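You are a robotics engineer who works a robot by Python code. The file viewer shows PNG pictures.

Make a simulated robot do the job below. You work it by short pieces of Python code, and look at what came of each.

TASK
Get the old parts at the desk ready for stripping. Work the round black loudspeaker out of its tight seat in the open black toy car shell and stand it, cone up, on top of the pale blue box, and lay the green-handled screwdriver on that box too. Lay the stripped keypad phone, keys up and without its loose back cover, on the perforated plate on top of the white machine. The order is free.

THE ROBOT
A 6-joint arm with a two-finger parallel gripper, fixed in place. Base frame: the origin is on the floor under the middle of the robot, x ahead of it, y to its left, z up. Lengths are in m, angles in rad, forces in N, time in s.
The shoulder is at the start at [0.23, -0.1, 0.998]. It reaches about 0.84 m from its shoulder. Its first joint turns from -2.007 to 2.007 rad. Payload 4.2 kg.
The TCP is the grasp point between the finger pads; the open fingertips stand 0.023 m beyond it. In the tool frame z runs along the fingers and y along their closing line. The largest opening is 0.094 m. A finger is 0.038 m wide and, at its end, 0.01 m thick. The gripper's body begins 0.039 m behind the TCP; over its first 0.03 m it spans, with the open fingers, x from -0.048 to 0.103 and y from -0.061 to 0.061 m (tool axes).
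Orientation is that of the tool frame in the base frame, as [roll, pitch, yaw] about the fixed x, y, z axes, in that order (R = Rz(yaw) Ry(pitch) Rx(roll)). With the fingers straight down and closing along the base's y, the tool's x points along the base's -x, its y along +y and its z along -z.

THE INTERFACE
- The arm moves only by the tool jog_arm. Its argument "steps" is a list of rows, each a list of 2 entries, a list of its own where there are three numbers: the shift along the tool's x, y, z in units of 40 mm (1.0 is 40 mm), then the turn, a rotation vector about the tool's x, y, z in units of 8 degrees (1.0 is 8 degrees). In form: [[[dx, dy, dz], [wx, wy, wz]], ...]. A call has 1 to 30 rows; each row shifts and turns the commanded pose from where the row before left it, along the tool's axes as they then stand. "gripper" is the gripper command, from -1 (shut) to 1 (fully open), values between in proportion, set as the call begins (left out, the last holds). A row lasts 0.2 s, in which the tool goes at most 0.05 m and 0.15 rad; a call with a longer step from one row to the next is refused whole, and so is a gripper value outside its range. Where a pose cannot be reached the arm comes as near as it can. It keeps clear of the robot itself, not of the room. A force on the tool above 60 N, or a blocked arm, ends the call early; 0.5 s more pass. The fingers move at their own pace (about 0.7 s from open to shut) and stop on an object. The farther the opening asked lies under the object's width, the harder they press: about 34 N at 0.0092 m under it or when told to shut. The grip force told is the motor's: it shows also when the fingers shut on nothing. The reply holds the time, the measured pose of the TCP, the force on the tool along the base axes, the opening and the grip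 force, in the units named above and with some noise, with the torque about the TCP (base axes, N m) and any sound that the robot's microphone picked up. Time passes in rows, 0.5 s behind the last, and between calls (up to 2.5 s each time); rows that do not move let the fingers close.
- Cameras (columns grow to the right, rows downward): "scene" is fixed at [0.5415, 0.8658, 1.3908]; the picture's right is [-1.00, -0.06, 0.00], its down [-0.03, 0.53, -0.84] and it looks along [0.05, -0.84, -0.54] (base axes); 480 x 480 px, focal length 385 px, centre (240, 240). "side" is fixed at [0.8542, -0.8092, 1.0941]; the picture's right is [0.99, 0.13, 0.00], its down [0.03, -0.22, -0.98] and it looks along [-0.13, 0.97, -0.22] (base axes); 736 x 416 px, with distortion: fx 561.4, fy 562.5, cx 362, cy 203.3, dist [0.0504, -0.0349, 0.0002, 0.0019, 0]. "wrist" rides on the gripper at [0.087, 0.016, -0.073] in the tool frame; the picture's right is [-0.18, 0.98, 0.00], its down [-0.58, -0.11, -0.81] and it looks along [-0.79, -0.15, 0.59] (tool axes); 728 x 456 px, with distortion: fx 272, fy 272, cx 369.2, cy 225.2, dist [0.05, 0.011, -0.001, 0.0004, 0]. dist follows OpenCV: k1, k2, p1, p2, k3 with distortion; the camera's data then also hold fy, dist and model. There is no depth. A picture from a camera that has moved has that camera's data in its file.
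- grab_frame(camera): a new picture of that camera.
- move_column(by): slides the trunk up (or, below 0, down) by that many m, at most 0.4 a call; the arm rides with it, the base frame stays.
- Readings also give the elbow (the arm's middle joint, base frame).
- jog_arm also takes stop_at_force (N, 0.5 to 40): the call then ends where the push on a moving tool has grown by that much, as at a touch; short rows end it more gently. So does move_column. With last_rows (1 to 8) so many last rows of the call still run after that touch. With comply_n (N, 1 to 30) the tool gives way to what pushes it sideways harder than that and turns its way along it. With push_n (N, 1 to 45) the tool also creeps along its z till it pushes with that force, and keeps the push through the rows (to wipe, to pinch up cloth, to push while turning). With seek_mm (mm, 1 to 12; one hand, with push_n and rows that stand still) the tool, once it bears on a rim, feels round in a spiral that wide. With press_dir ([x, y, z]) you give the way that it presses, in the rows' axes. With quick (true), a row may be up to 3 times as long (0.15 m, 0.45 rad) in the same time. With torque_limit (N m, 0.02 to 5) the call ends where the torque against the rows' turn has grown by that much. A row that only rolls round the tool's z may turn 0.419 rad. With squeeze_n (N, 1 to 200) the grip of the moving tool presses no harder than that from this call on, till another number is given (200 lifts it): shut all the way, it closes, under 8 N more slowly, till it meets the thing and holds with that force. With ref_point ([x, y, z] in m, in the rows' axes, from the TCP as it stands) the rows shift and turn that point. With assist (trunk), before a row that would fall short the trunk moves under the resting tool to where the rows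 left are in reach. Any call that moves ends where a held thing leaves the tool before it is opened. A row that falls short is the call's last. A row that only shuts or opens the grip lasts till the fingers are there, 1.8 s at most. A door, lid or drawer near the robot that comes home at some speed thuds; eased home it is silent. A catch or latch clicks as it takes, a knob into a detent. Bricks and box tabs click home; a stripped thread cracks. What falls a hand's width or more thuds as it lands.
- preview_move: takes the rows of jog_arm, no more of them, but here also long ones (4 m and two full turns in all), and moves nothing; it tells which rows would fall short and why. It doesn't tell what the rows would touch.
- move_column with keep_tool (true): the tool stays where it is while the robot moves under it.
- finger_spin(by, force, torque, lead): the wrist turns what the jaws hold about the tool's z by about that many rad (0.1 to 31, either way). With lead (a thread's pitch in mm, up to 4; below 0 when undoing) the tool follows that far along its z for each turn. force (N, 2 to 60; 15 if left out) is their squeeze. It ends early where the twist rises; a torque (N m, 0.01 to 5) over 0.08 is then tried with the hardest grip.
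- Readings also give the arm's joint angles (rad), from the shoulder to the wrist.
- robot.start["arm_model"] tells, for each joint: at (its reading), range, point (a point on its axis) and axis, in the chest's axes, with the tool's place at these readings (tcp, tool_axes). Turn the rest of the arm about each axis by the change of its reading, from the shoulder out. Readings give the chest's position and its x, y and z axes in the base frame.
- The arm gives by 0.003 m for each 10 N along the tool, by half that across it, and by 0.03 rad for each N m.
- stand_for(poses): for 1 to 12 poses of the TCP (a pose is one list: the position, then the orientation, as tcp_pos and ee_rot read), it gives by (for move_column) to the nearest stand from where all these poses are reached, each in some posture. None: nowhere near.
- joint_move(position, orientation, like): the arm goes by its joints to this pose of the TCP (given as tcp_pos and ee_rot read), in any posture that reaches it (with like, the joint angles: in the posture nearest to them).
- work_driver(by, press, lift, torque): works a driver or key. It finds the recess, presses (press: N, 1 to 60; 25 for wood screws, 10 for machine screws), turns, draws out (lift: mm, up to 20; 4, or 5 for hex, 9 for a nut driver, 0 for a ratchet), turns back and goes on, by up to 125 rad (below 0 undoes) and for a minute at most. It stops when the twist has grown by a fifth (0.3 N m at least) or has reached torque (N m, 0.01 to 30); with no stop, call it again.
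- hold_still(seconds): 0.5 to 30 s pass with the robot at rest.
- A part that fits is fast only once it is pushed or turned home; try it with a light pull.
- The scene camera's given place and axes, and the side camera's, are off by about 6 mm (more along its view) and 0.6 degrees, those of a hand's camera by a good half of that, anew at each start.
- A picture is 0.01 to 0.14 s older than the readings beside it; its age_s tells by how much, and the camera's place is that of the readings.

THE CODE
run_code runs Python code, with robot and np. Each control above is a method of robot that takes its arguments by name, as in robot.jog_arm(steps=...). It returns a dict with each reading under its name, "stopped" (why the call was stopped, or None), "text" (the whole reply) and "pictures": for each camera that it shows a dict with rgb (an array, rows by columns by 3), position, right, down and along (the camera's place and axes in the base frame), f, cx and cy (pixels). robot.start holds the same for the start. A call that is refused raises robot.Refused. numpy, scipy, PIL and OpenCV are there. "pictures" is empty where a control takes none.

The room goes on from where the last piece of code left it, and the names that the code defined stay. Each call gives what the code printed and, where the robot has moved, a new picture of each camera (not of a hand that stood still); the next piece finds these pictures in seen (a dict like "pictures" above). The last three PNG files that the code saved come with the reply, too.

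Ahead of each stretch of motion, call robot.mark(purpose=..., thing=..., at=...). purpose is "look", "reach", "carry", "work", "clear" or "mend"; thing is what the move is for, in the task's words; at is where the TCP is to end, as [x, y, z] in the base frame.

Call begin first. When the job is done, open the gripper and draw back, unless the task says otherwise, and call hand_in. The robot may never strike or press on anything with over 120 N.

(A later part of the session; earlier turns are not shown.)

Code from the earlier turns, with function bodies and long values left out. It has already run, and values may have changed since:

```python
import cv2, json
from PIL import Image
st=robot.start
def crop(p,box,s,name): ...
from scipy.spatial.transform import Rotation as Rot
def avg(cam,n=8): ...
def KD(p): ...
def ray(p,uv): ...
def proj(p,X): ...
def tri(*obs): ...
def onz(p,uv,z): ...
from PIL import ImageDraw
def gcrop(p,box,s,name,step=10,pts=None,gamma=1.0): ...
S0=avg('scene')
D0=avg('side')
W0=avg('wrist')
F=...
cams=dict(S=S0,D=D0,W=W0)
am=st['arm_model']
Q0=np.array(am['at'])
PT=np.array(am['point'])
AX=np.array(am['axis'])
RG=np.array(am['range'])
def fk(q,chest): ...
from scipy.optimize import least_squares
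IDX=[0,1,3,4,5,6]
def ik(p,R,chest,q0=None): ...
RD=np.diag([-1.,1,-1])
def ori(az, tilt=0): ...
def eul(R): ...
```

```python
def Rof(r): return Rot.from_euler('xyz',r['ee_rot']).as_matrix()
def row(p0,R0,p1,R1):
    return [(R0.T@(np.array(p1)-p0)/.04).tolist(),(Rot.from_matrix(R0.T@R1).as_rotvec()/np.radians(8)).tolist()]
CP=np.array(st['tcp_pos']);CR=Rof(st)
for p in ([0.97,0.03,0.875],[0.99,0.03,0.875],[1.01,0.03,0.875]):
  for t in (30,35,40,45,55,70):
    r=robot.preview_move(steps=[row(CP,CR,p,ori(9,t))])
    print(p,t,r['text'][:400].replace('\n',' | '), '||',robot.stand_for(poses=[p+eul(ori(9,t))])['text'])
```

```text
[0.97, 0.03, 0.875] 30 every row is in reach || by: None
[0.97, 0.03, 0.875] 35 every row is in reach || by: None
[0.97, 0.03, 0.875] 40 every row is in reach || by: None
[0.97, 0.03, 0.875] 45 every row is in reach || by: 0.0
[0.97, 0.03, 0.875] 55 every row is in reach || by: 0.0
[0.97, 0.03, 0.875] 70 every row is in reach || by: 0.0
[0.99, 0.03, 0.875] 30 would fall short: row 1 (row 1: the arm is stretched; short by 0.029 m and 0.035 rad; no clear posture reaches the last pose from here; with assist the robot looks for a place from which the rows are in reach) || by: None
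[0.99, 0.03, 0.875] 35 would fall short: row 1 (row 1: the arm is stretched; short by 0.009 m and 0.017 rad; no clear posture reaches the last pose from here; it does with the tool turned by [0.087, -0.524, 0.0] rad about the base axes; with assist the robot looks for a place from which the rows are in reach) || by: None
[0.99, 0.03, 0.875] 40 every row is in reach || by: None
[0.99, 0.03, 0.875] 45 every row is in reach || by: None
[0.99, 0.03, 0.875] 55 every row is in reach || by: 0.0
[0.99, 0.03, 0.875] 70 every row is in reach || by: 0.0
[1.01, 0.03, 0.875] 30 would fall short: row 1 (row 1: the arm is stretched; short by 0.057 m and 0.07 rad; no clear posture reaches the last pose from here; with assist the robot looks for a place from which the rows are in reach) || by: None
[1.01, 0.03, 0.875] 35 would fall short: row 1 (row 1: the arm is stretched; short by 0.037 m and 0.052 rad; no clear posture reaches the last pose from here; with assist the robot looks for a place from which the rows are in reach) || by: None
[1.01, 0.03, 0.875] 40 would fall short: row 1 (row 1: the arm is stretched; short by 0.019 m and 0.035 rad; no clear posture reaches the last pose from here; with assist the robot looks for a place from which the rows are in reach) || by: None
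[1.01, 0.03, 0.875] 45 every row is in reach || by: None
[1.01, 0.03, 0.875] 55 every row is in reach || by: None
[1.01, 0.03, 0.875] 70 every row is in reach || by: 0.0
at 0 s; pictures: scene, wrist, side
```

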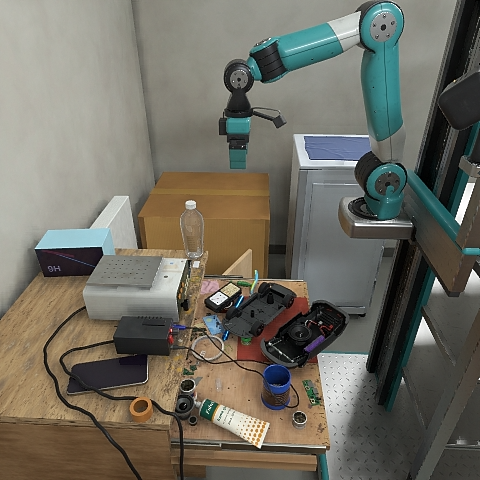

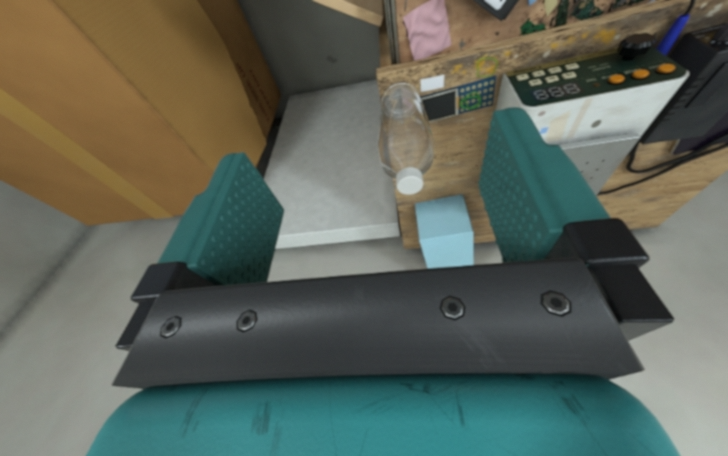

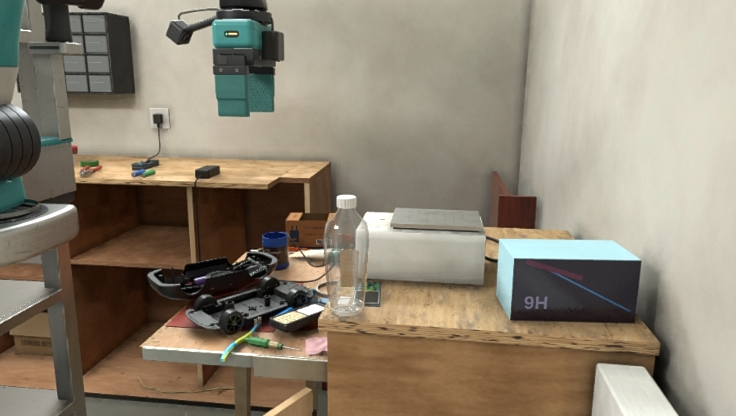

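```python
print('desk corner',tri((S0,(207.3,251)),(D0,(317.7,319)),(W0,(376,68.5))))
for uv in [(207.3,251),(200,293),(191,330),(171,424)]: print('desk edge',onz(S0,uv,.757))
for uv in [(376,68.5),(420,60),(500,43),(580,24)]: print('desk edge W',onz(W0,uv,.757))
print('mat corner',tri((S0,(306,297.3)),(D0,(166,326))))
print('tray corner',tri((S0,(306.5,280.5)),(D0,(140,346.5))))
print('cloth corner',tri((S0,(216.5,280.5)),(D0,(308,354)),(W0,(402.5,19))))
for z in (.675,.68,.685):
  print(z,[onz(D0,uv,z).tolist() for uv in [(244,338.8),(268.3,343.3),(282,346),(299.5,349.5)]],[onz(S0,uv,z).tolist() for uv in [(251,284.6),(236.7,282.7)]])
print([onz(S0,uv,.704).tolist() for uv in [(230.3,280.3),(241.3,288),(216.5,309.3),(204,300)]])
for p,R in [([.58,0,.83],ori(35)),([.637,.066,.72],ori(54)),([.83,.16,.885],ori(0)),([.83,.16,.95],ori(0)),([.85,.16,.885],ori(0))]:
    print(p,ik(np.array(p),R,np.array([.231,0,.9974])))
```

```text
desk corner (array([ 0.69  , -0.0748,  0.7533]), [0.0048, 0.0029, 0.0057])
desk edge [ 0.6936 -0.0672  0.757 ]
desk edge [0.6871 0.1226 0.757 ]
desk edge [0.6885 0.2505 0.757 ]
desk edge [0.686  0.4758 0.757 ]
desk edge W [ 0.6826 -0.0769  0.757 ]
desk edge W [ 0.6836 -0.0198  0.757 ]
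desk edge W [0.6848 0.0757 0.757 ]
desk edge W [0.6856 0.1595 0.757 ]
mat corner (array([0.4047, 0.0309, 0.6794]), [0.0018, 0.0018])
tray corner (array([ 0.3979, -0.044 ,  0.6795]), [0.0006, 0.0006])
cloth corner (array([ 0.6644, -0.0333,  0.677 ]), [0.0017, 0.0018, 0.0022])
0.675 [[0.5472, 0.0112, 0.675], [0.5914, 0.0009, 0.675], [0.6159, -0.0053, 0.675], [0.6465, -0.0131, 0.675]] [[0.562, -0.0201, 0.675], [0.6045, -0.0265, 0.675]]
0.68 [[0.5508, 0.0014, 0.68], [0.5946, -0.0088, 0.68], [0.6187, -0.0149, 0.68], [0.649, -0.0226, 0.68]] [[0.5618, -0.0139, 0.68], [0.6041, -0.0202, 0.68]]
0.685 [[0.5545, -0.0084, 0.685], [0.5977, -0.0185, 0.685], [0.6216, -0.0245, 0.685], [0.6514, -0.0321, 0.685]] [[0.5617, -0.0077, 0.685], [0.6036, -0.014, 0.685]]
[[0.6209, -0.0001, 0.704], [0.5876, 0.0323, 0.704], [0.647, 0.1224, 0.704], [0.6844, 0.0883, 0.704]]
[0.58, 0, 0.83] (array([-0.279,  0.537,  0.   ,  2.211,  0.   ,  0.394, -0.332]), 0.0)
[0.637, 0.066, 0.72] (array([-0.388,  0.929,  0.   ,  1.877,  0.   ,  0.336, -0.555]), 0.0)
[0.83, 0.16, 0.885] (array([-0.409,  1.223,  0.   ,  0.53 , -0.   ,  1.389,  0.41 ]), 0.0)
[0.83, 0.16, 0.95] (array([-4.100e-01,  1.271e+00,  0.000e+00,  2.210e-01,  1.000e-03,
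        1.646e+00,  4.090e-01]), 0.0013)
[0.85, 0.16, 0.885] (array([-3.980e-01,  1.371e+00,  0.000e+00,  2.210e-01,  1.000e-03,
        1.524e+00,  3.970e-01]), 0.0078)
at 0 s; pictures: none, as the robot has not moved
```

```python
from scipy.interpolate import PchipInterpolator
from scipy.spatial.transform import Slerp
LAST=st
def cur(): return np.array(LAST['tcp_pos']),Rof(LAST)
def g(w): return float(np.clip(2*w/.094-1,-1,1))
def path(wps,v=.035,w=.12,start=None,ease=True):
    p0,R0=cur() if start is None else start
    Ps=[p0]+[np.array(p,float) for p,_ in wps];Rs=[R0]+[R for _,R in wps]
    d=[max(np.linalg.norm(Ps[i+1]-Ps[i])/v,Rot.from_matrix(Rs[i].T@Rs[i+1]).magnitude()/w,1e-3) for i in range(len(wps))]
    s=np.r_[0,np.cumsum(d)]
    f=PchipInterpolator(s,np.array(Ps));sl=Slerp(s,Rot.from_matrix(Rs))
    n=max(1,int(np.ceil(s[-1])))
    wts=np.ones(n)
    if ease and n>=3: wts=np.r_[.5,np.ones(n-1),.5]
    ts=np.clip(np.r_[0,np.cumsum(wts)]/wts.sum()*s[-1],0,s[-1])
    poses=[(f(t),sl(t).as_matrix()) for t in ts]
    return [row(*poses[i],*poses[i+1]) for i in range(len(poses)-1)],poses
def show(r):
    print({k:r[k] for k in('time','tcp_pos','ee_rot','force','wrist_torque','finger_gap','grasp_force','joint angles','chest position','stopped') if k in r})
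    for l in r['text'].split('\n'):
        if not l.startswith(('time','tcp_pos','ee_rot','force:','wrist_torque','finger_gap','grasp_force','joint','elbow','trunk travel','chest')): print('  >',l)
def jog(rows,**kw):
    global LAST
    LAST=robot.jog_arm(steps=rows,**kw);show(LAST);return LAST
def go(wps,v=.035,w=.12,still=0,**kw):
    rows,_=path(wps,v,w)
    rows+= [[[0,0,0],[0,0,0]]]*still
    assert len(rows)<=30,len(rows)
    return jog(rows,**kw)
robot.mark(purpose='reach',thing='stripped keypad phone',at=[.63,.055,.72])
go([([.58,0,.83],ori(35))],gripper=g(.066))
W1=avg('wrist',6)
gcrop(W1,(180,0,620,280),2.8,'a.png',step=20,gamma=.7)
```

```text
{'time': 2.4, 'tcp_pos': [0.5821, -0.0006, 0.8302], 'ee_rot': [-3.14, 0.0, -2.537], 'force': [0.8, 0.7, -0.2], 'wrist_torque': [-0.02, 0.04, 0.05], 'finger_gap': 0.066, 'grasp_force': 0.0, 'joint angles': [-0.276, 0.541, 0.0, 2.199, 0.0, 0.401, -0.33], 'chest position': [0.2309, -0.0005, 0.9974], 'stopped': None}
at 2 s; pictures: scene, wrist, side, a.png
```

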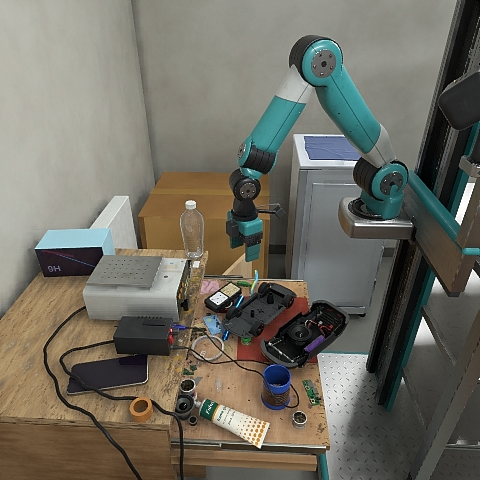

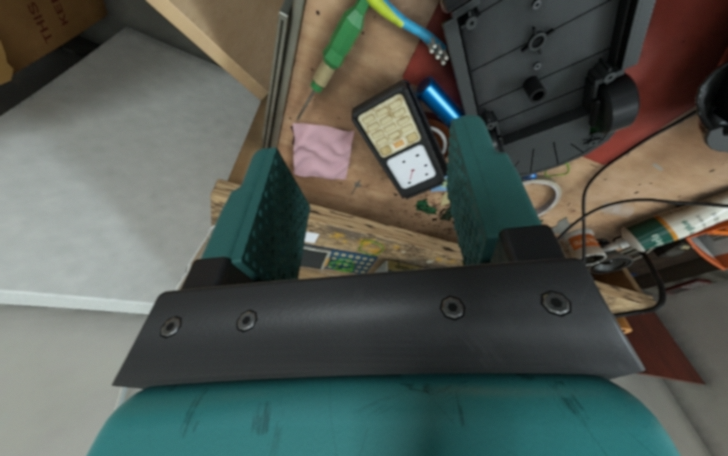

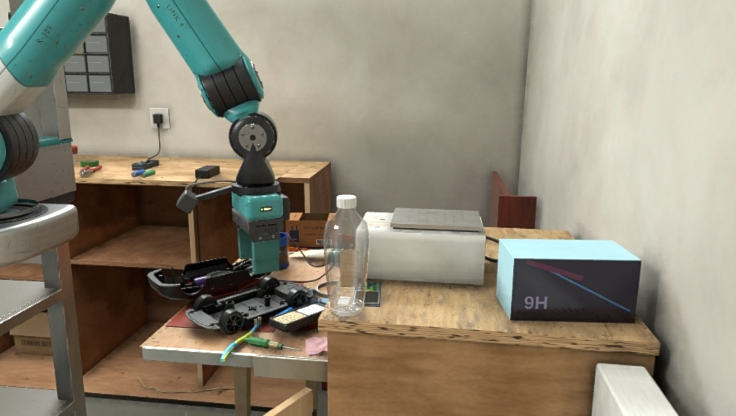

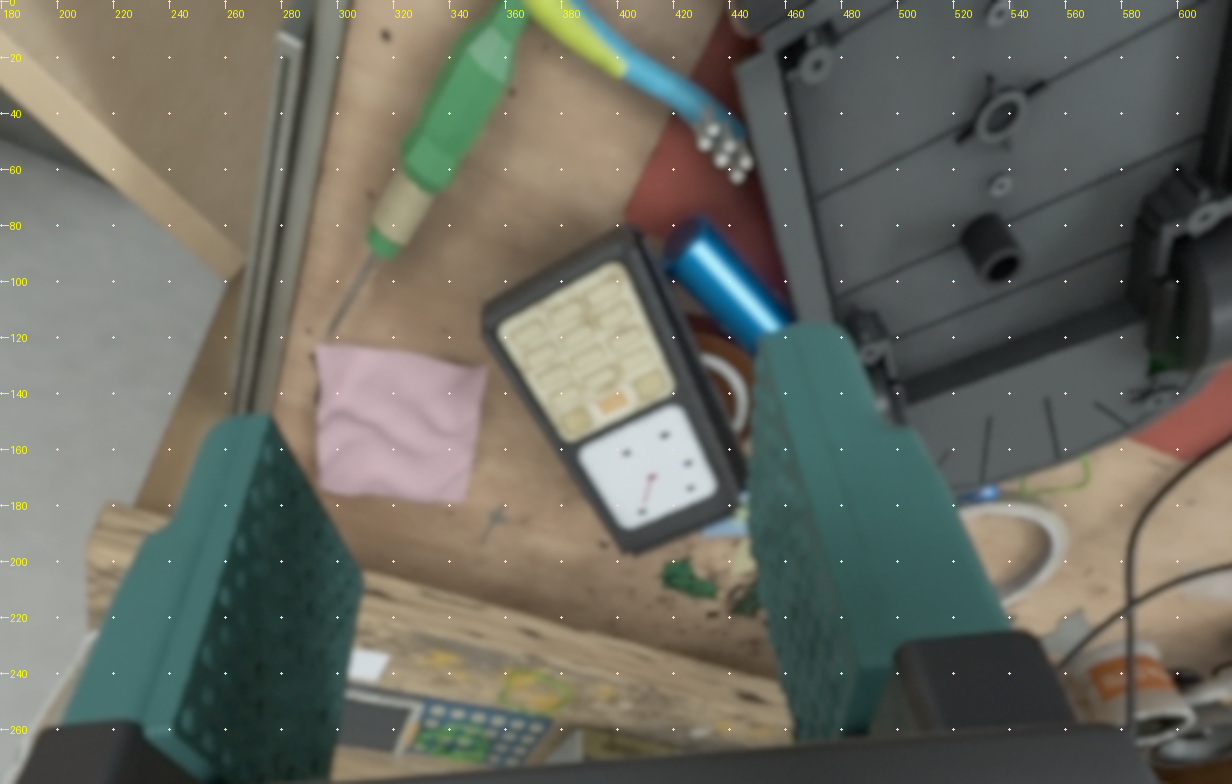

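```python
gcrop(W1,(335,65,475,210),8,'a.png',step=10,gamma=.5)
gcrop(W1,(280,0,420,130),8,'b.png',step=10,gamma=.8)
gcrop(D0,(262,295,332,340),16,'c.png',gamma=.45)
```

```text
at 2 s; pictures: a.png, b.png, c.png
```

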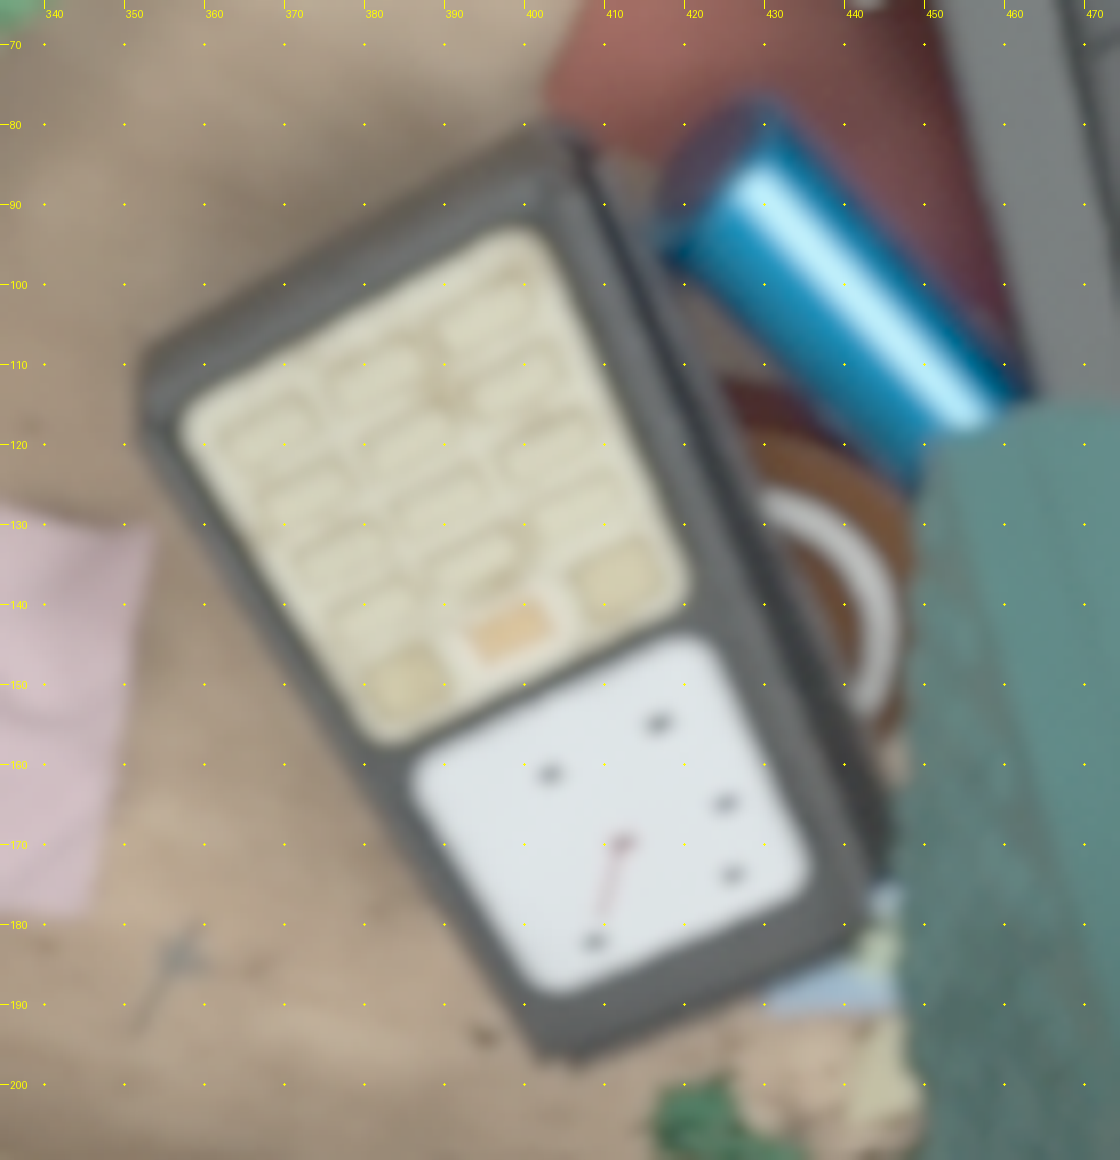

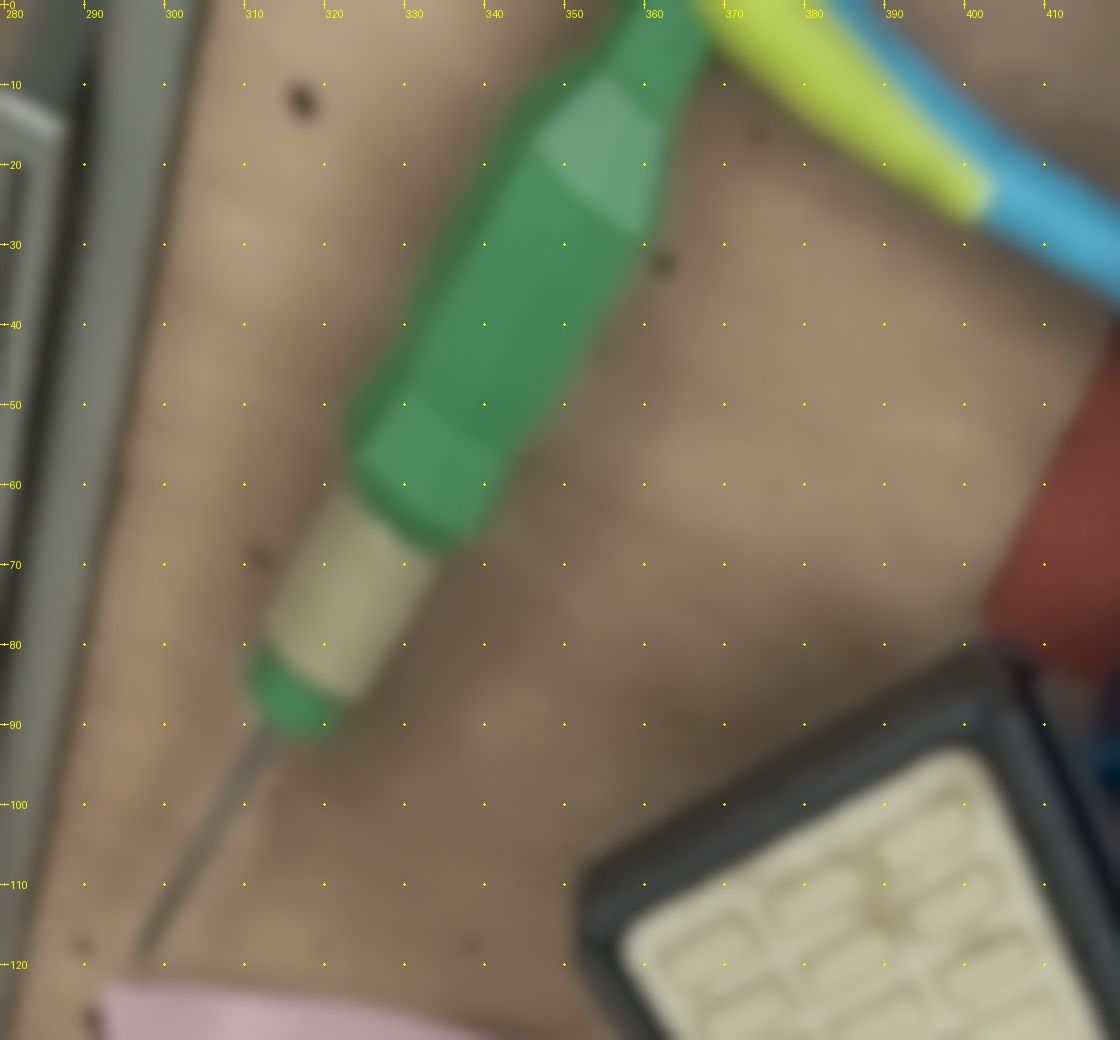

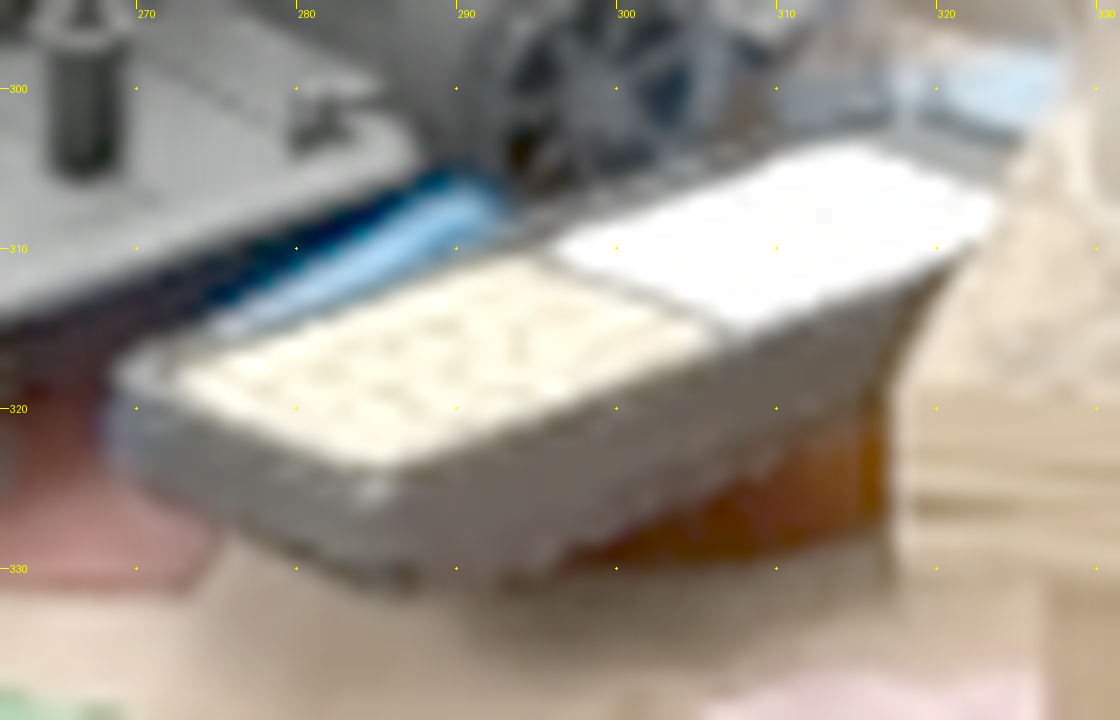

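```python
S1=avg('scene',6);D1=avg('side',6);L1=LAST
gcrop(D1,(225,220,305,285),13,'a.png',gamma=.7)
gcrop(W1,(200,100,560,280),3.5,'b.png',step=10,gamma=.7)
gcrop(W0,(170,90,600,280),3,'c.png',step=10,gamma=.7)
```

```text
at 2 s; pictures: a.png, b.png, c.png
```

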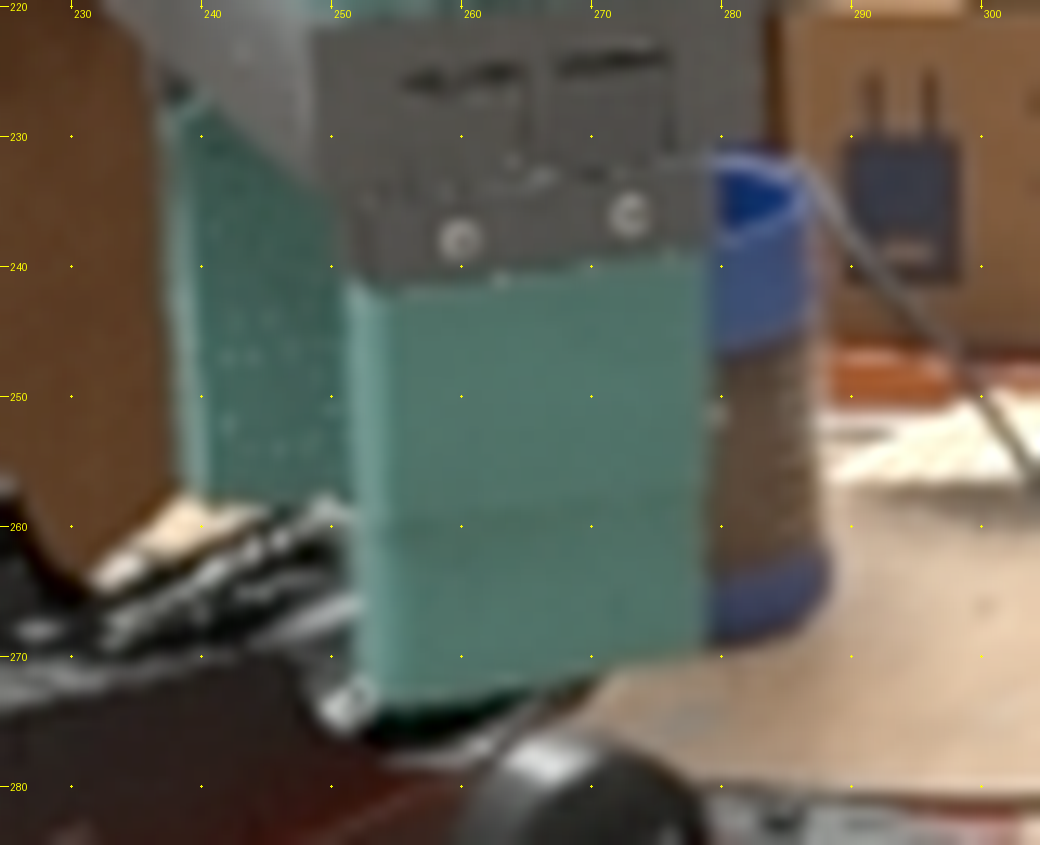

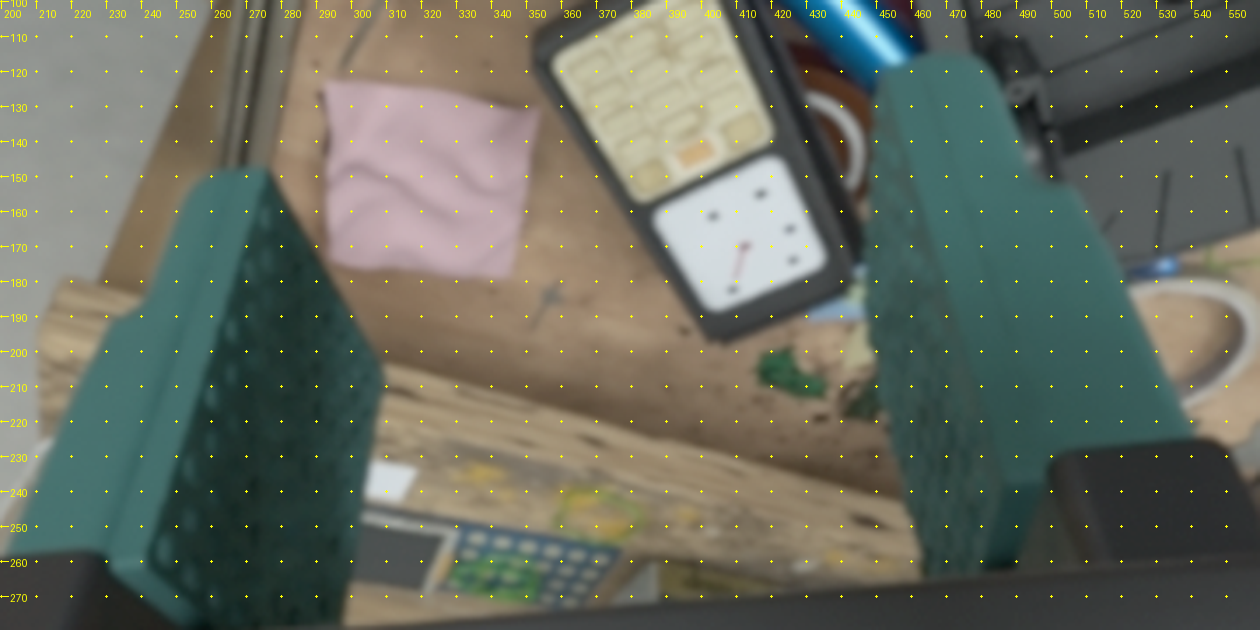

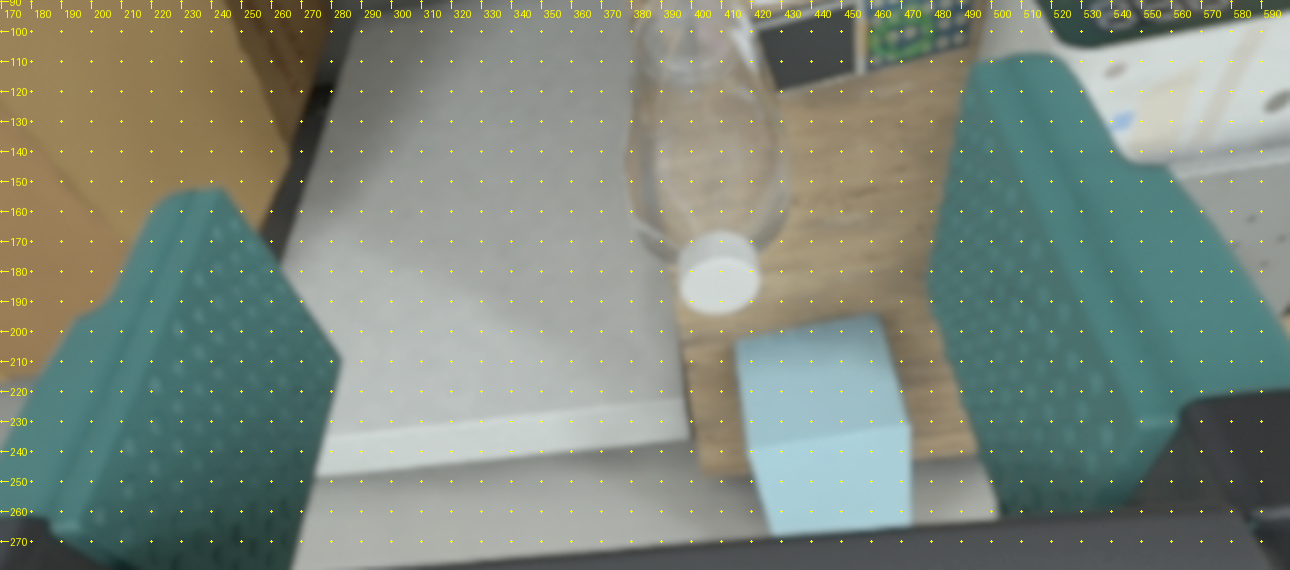

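```python
def avgpose(n=12):
    rs=[robot.grab_frame(camera='wrist') for _ in range(n)]
    return rs
rs=avgpose()
print(rs[0].keys())
print(np.array([r['pictures']['wrist']['position'] for r in rs]).std(0), rs[0]['pictures']['wrist']['position'],rs[0]['text'])
def camR(p): return np.array([p['right'],p['down'],p['along']]).T
for W,L in((W0,st),(W1,L1)):
    print(Rof(L).T@(W['position']-L['tcp_pos']),(Rof(L).T@camR(W)).round(4).tolist())
print(fk(L1['joint angles'],np.array(L1['chest position']))[0])
```

```text
dict_keys(['stopped', 'text', 'taken', 'pictures'])
[0.0000000e+00 6.9388939e-18 0.0000000e+00] [ 0.5011 -0.0371  0.9025] taken
[ 0.08621012  0.01693231 -0.07322706] [[-0.1844, -0.5816, -0.7924], [0.9829, -0.1108, -0.1474], [-0.0022, -0.8059, 0.5919]]
[ 0.08738902  0.01589764 -0.07232541] [[-0.1822, -0.5817, -0.7927], [0.9833, -0.1099, -0.1454], [-0.0025, -0.806, 0.5919]]
[ 5.83377753e-01 -5.68651078e-04  8.30335285e-01]
at 2 s; pictures: none, as the robot has not moved
```

```python
MT=np.array([.0868,.0162,-.0729]);MR=Rot.from_matrix([[-0.1833,-0.5817,-0.7925],[0.983,-0.110,-0.1464],[-0.0023,-0.806,0.5919]]).as_matrix()
def toolpose(W):
    R=Rot.from_matrix(camR(W)@MR.T).as_matrix();return W['position']-R@MT,R
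IM=dict(S0=S0,D0=D0,W0=W0,S1=S1,D1=D1,W1=W1)
CAL=dict(S=np.zeros(6),D=np.zeros(6),W=np.zeros(6))
def corr(p,c):
    R=camR(p);q=dict(p);q['position']=p['position']+R@c[:3]
    R2=R@Rot.from_rotvec(c[3:]).as_matrix();q['right'],q['down'],q['along']=R2.T;return q
PTS={k:{c+'0':uv for c,uv in v.items()} for k,v in F.items() if k.startswith(('box','pl_','dot','bluedot','label','post','bottletop'))}
PTS['label']['W1']=(309,237.5);del PTS['label']['W1']
PTS['post']['W1']=(538,93)
PTS.update({
'key1':dict(S0=(230.5,282.2),D0=(285,323.7),W1=(356.5,117)),
'key2':dict(S0=(239.6,288.2),D0=(272,318.3),W1=(400,92.5)),
'key3':dict(S0=(229.5,296.5),D0=(294,310.7),W1=(421,139.5)),
'key4':dict(S0=(220.3,290),D0=(306.3,315.5),W1=(382.3,158)),
'scr1':dict(S0=(217.5,305),D0=(315,303.3),W1=(436,175)),
'scr2':dict(S0=(228,297.3),D0=(296,310),W1=(421,143.3)),
'scr3':dict(S0=(219,291),D0=(308,315),W1=(385.5,161)),
'scr4':dict(S0=(208.7,298),W1=(403,189),W0=(497,10)),
'sdot1':dict(S0=(220,295),W1=(403.2,161.3)),
'sdot2':dict(S0=(217,302),W1=(426,173.8)),
'sd_tip':dict(D0=(299.5,349.5),W1=(296.8,119.5)),
'matc':dict(D0=(273,331.5),W1=(402,77.5)),
'matc2':dict(S0=(306,297.3),D0=(166,326)),
'spot':dict(W0=(496.5,33),W1=(395,194)),
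'spot2':dict(W0=(461.5,43.5),W1=(357,184)),
})
# tool-fixed points: (image, wrist image for pose, xyz in tool, uv, sigma)
TP=[('W0','W0',(.019,-.047,.023),(243.5,151.5),1.5),('W0','W0',(-.019,-.047,.023),(284,209),1.5),('W0','W0',(.019,.047,.023),(494,110),1.5),('W0','W0',(-.019,.047,.023),(478.3,185),1.5),
('W1','W1',(.019,-.033,.023),(275.5,147),1.5),('W1','W1',(-.019,-.033,.023),(309.7,205.5),1.5),('W1','W1',(.019,.033,.023),(450.5,118),2),('W1','W1',(-.019,.033,.023),(446.5,189),2),
('D0','W0',(.019,-.057,.023),(218,115.3),.7),('D0','W0',(-.019,-.047,.023),(249.3,115.8),.7),('D0','W0',(-.019,.057,.023),(273.7,111),1),
('S0','W0',(.019,.057,.023),(245.2,168.3),.5),('S0','W0',(-.019,.057,.023),(229.5,168.3),.5),
('D1','W1',(.019,-.043,.023),(254.3,274.2),.8),('D1','W1',(-.019,-.043,.023),(279.3,270),.8),
]
def BA():
    names=list(PTS)
    X0=np.array([tri(*[(IM[c],uv) for c,uv in PTS[n].items()])[0] for n in names])
    def res(x):
        cal=dict(S=x[:6],D=x[6:12],W=x[12:18]);X=x[18:].reshape(-1,3)
        C={k:corr(p,cal[k[0]]) for k,p in IM.items()}
        r=[x[:6]/[.005,.005,.01,.008,.008,.008],x[6:12]/[.005,.005,.01,.008,.008,.008],x[12:18]/[.003,.003,.004,.005,.005,.005]]
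        for n,Xi in zip(names,X):
            for c,uv in PTS[n].items(): r.append((proj(C[c],Xi)[0]-uv)/dict(S=.5,D=.6,W=.9)[c[0]])
        for c,w,xt,uv,sg in TP:
            p,R=toolpose(IM[w]);r.append((proj(C[c],p+R@xt)[0]-uv)/sg)
        return np.concatenate(r)
    s=least_squares(res,np.r_[np.zeros(18),X0.ravel()],loss='soft_l1',x_scale=.003)
    CAL.update(S=s.x[:6],D=s.x[6:12],W=s.x[12:18])
    print({k:v.round(4).tolist() for k,v in CAL.items()},'rms',np.sqrt((s.fun**2).mean()))
    print(s.fun[-2*len(TP):].round(1))
    return dict(zip(names,s.x[18:].reshape(-1,3).round(4)))
XX=BA()
for k,v in XX.items(): print(k,v)
def C(p):
    k={480:'S',416:'D',456:'W'}[p['rgb'].shape[0]];return corr(p,CAL[k])
```

```text
{'S': [0.0002, -0.0034, -0.0014, 0.0004, 0.0002, 0.0071], 'D': [0.0009, 0.0002, 0.0045, -0.0021, -0.001, -0.0057], 'W': [0.0002, -0.0016, 0.0105, -0.0018, -0.0016, -0.0003]} rms 0.4597861226041825
[-0.2 -0.5  0.7  1.1 -0.7 -0.5 -0.6  0.9  0.7 -0.9  1.1  1.3 -0.  -0.5
 -0.4  0.7 -0.6  0.3  0.6 -0.4  0.1 -0.2 -0.   0.   0.  -0.5 -0.3  0.1
 -0.7  0.5]
box_x-y- [ 0.9613 -0.0414  0.8493]
box_x-y+ [0.9505 0.0517 0.8491]
box_x+y+ [1.1204 0.07   0.8494]
box_x+y- [ 1.13   -0.0237  0.8497]
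pl_x-y- [0.7795 0.0977 0.8552]
pl_x-y+ [0.7801 0.2076 0.8556]
pl_x+y+ [0.928  0.2079 0.8549]
pl_x+y- [0.9288 0.0967 0.8548]
bottletop [ 0.7288 -0.052   0.9296]
dot [0.7585 0.1632 0.8445]
bluedot [0.7559 0.1096 0.8444]
label [ 0.7185 -0.0075  0.7584]
post [0.5552 0.1167 0.7041]
post2 [0.5087 0.0574 0.7152]
key1 [0.6205 0.0058 0.7065]
key2 [0.5924 0.0277 0.7038]
key3 [0.6197 0.0632 0.7033]
key4 [0.647  0.0408 0.7067]
scr1 [0.6482 0.0986 0.7031]
scr2 [0.6229 0.0656 0.7032]
scr3 [0.6493 0.045  0.7061]
scr4 [0.6741 0.0767 0.7069]
sdot1 [0.6447 0.0605 0.7048]
sdot2 [0.65   0.0882 0.7038]
sd_tip [ 0.6552 -0.035   0.6856]
matc [0.5926 0.0313 0.679 ]
matc2 [0.4068 0.0277 0.6782]
spot [0.7129 0.0912 0.6751]
spot2 [0.7153 0.044  0.6756]
at 2 s; pictures: none, as the robot has not moved
```

```python
A=np.array([XX[k] for k in('key1','key2','key3','key4','scr1','scr2','scr3','scr4','sdot1','sdot2')])
c0=A[:8].mean(0);n=np.linalg.svd(A-A.mean(0))[2][2];n*=np.sign(n[2]);print(c0,n)
def onplane(p,uv,c,n):
    o,d=ray(p,uv);return o+d*((c-o)@n)/(d@n)
e1=np.array([np.cos(np.radians(52.4)),np.sin(np.radians(52.4)),0]);e1-=n*(e1@n);e1/=np.linalg.norm(e1);e2=np.cross(n,e1)
def rect(p,c,e1,e2,ext,name,res=.00015,gamma=.5,step=.01):
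    a=np.arange(-ext[0],ext[0],res);b=np.arange(ext[1],-ext[1],-res)
    G=c+a[None,:,None]*e1+b[:,None,None]*e2
    uv=proj(p,G.reshape(-1,3)).reshape(len(b),len(a),2).astype(np.float32)
    im=cv2.remap((255*(p['rgb']/255.)**gamma).astype(np.uint8),uv[...,0],uv[...,1],cv2.INTER_CUBIC)
    im=Image.fromarray(im);d=ImageDraw.Draw(im)
    for i in range(-30,31):
        for j in range(-30,31):
            x=(i*step+ext[0])/res;y=(ext[1]-j*step)/res
            d.ellipse([x-1.5,y-1.5,x+1.5,y+1.5],fill='red' if i==0 or j==0 else 'yellow')
        d.text(((i*step+ext[0])/res,2),str(round(i*step*1000)),fill='yellow');d.text((2,(ext[1]-i*step)/res),str(round(i*step*1000)),fill='yellow')
    im.save(name)
rect(C(W1),c0,e1,e2,(.075,.045),'a.png');rect(C(S0),c0,e1,e2,(.075,.045),'b.png');rect(C(D0),c0,e1,e2,(.085,.055),'c.png')
```

```text
[0.6342625 0.052925  0.70495  ] [-0.07079159  0.05865514  0.9957651 ]
at 2 s; pictures: a.png, b.png, c.png
```

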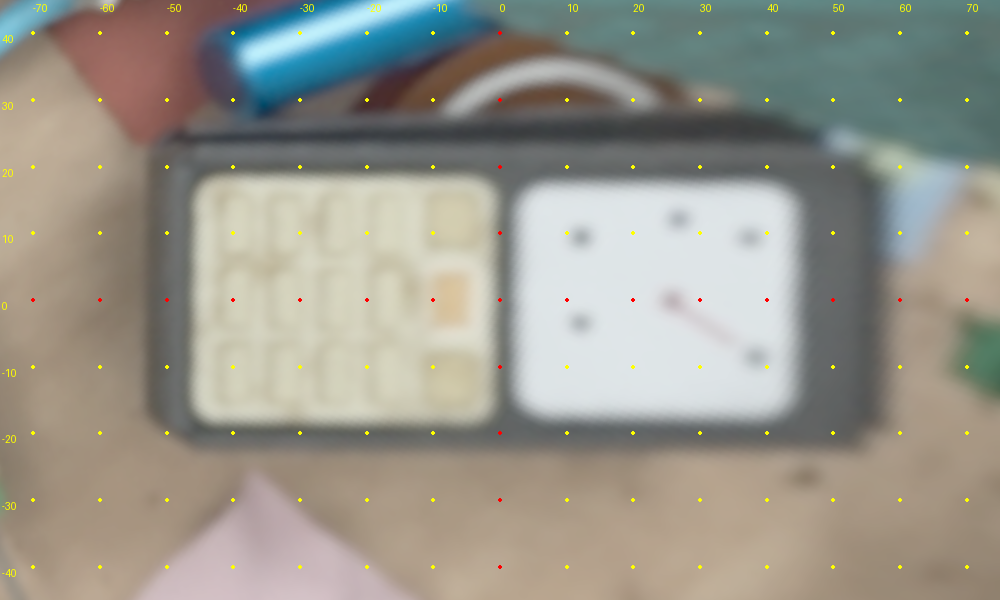

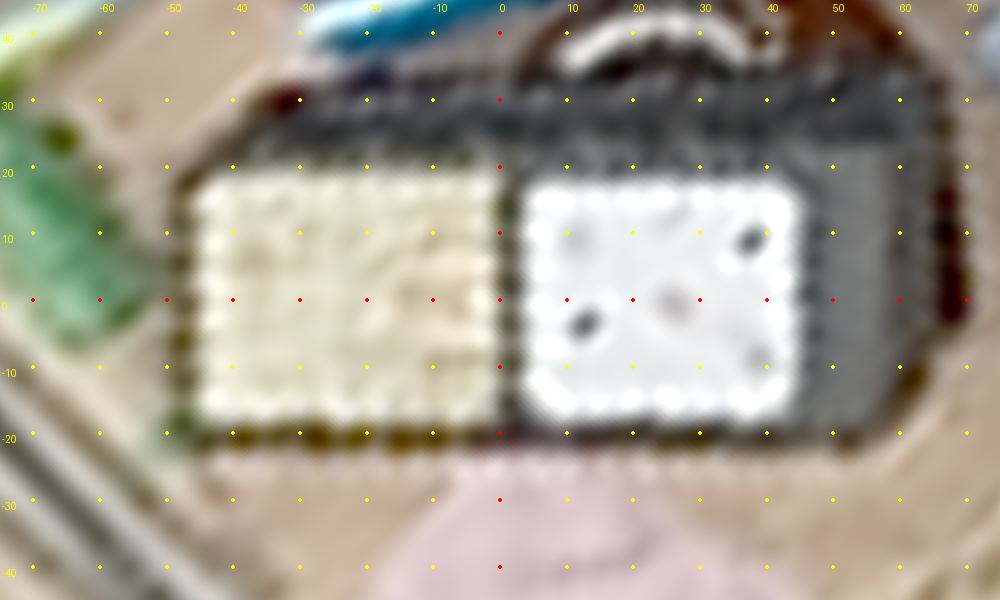

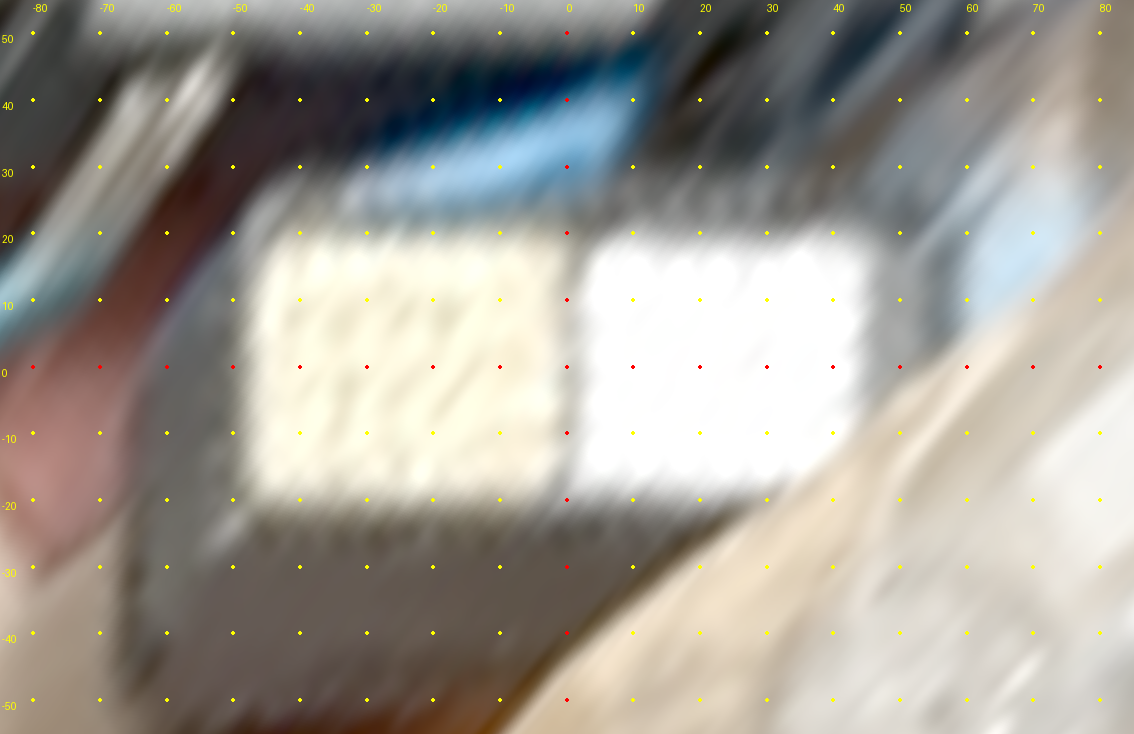

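```python
Rph=np.array([-e1,e2,-n]).T
gp=c0-.003*e1+.0005*e2+n*(.023-.0065)
print(gp)
robot.mark(purpose='reach',thing='stripped keypad phone',at=gp.round(4).tolist())
go([(gp+n*.06-e1*.008,Rph),(gp+n*.022,Rph)],v=.03,gripper=g(.062))
W2=avg('wrist',6);D2=avg('side',6);S2=avg('scene',6)
print(toolpose(W2)[0],gp+n*.022)
gcrop(W2,(240,20,540,280),4,'a.png',step=10,gamma=.5)
gcrop(D2,(255,270,335,340),14,'b.png',gamma=.6)
rect(C(W2),c0,e1,e2,(.075,.045),'c.png')
```

```text
[0.63086883 0.05182029 0.72134398]
{'time': 3.9, 'tcp_pos': [0.6283, 0.0554, 0.7432], 'ee_rot': [-3.056, 0.001, -2.221], 'force': [1.3, 0.9, -0.6], 'wrist_torque': [-0.01, 0.04, 0.03], 'finger_gap': 0.0622, 'grasp_force': 0.1, 'joint angles': [-0.417, 0.85, 0.0, 1.97, 0.079, 0.278, -0.525], 'chest position': [0.2309, -0.0005, 0.9974], 'stopped': None}
[0.62755524 0.05454197 0.74247103] [0.62931141 0.0531107  0.74325081]
at 4 s; pictures: scene, wrist, side, a.png, b.png, c.png
```

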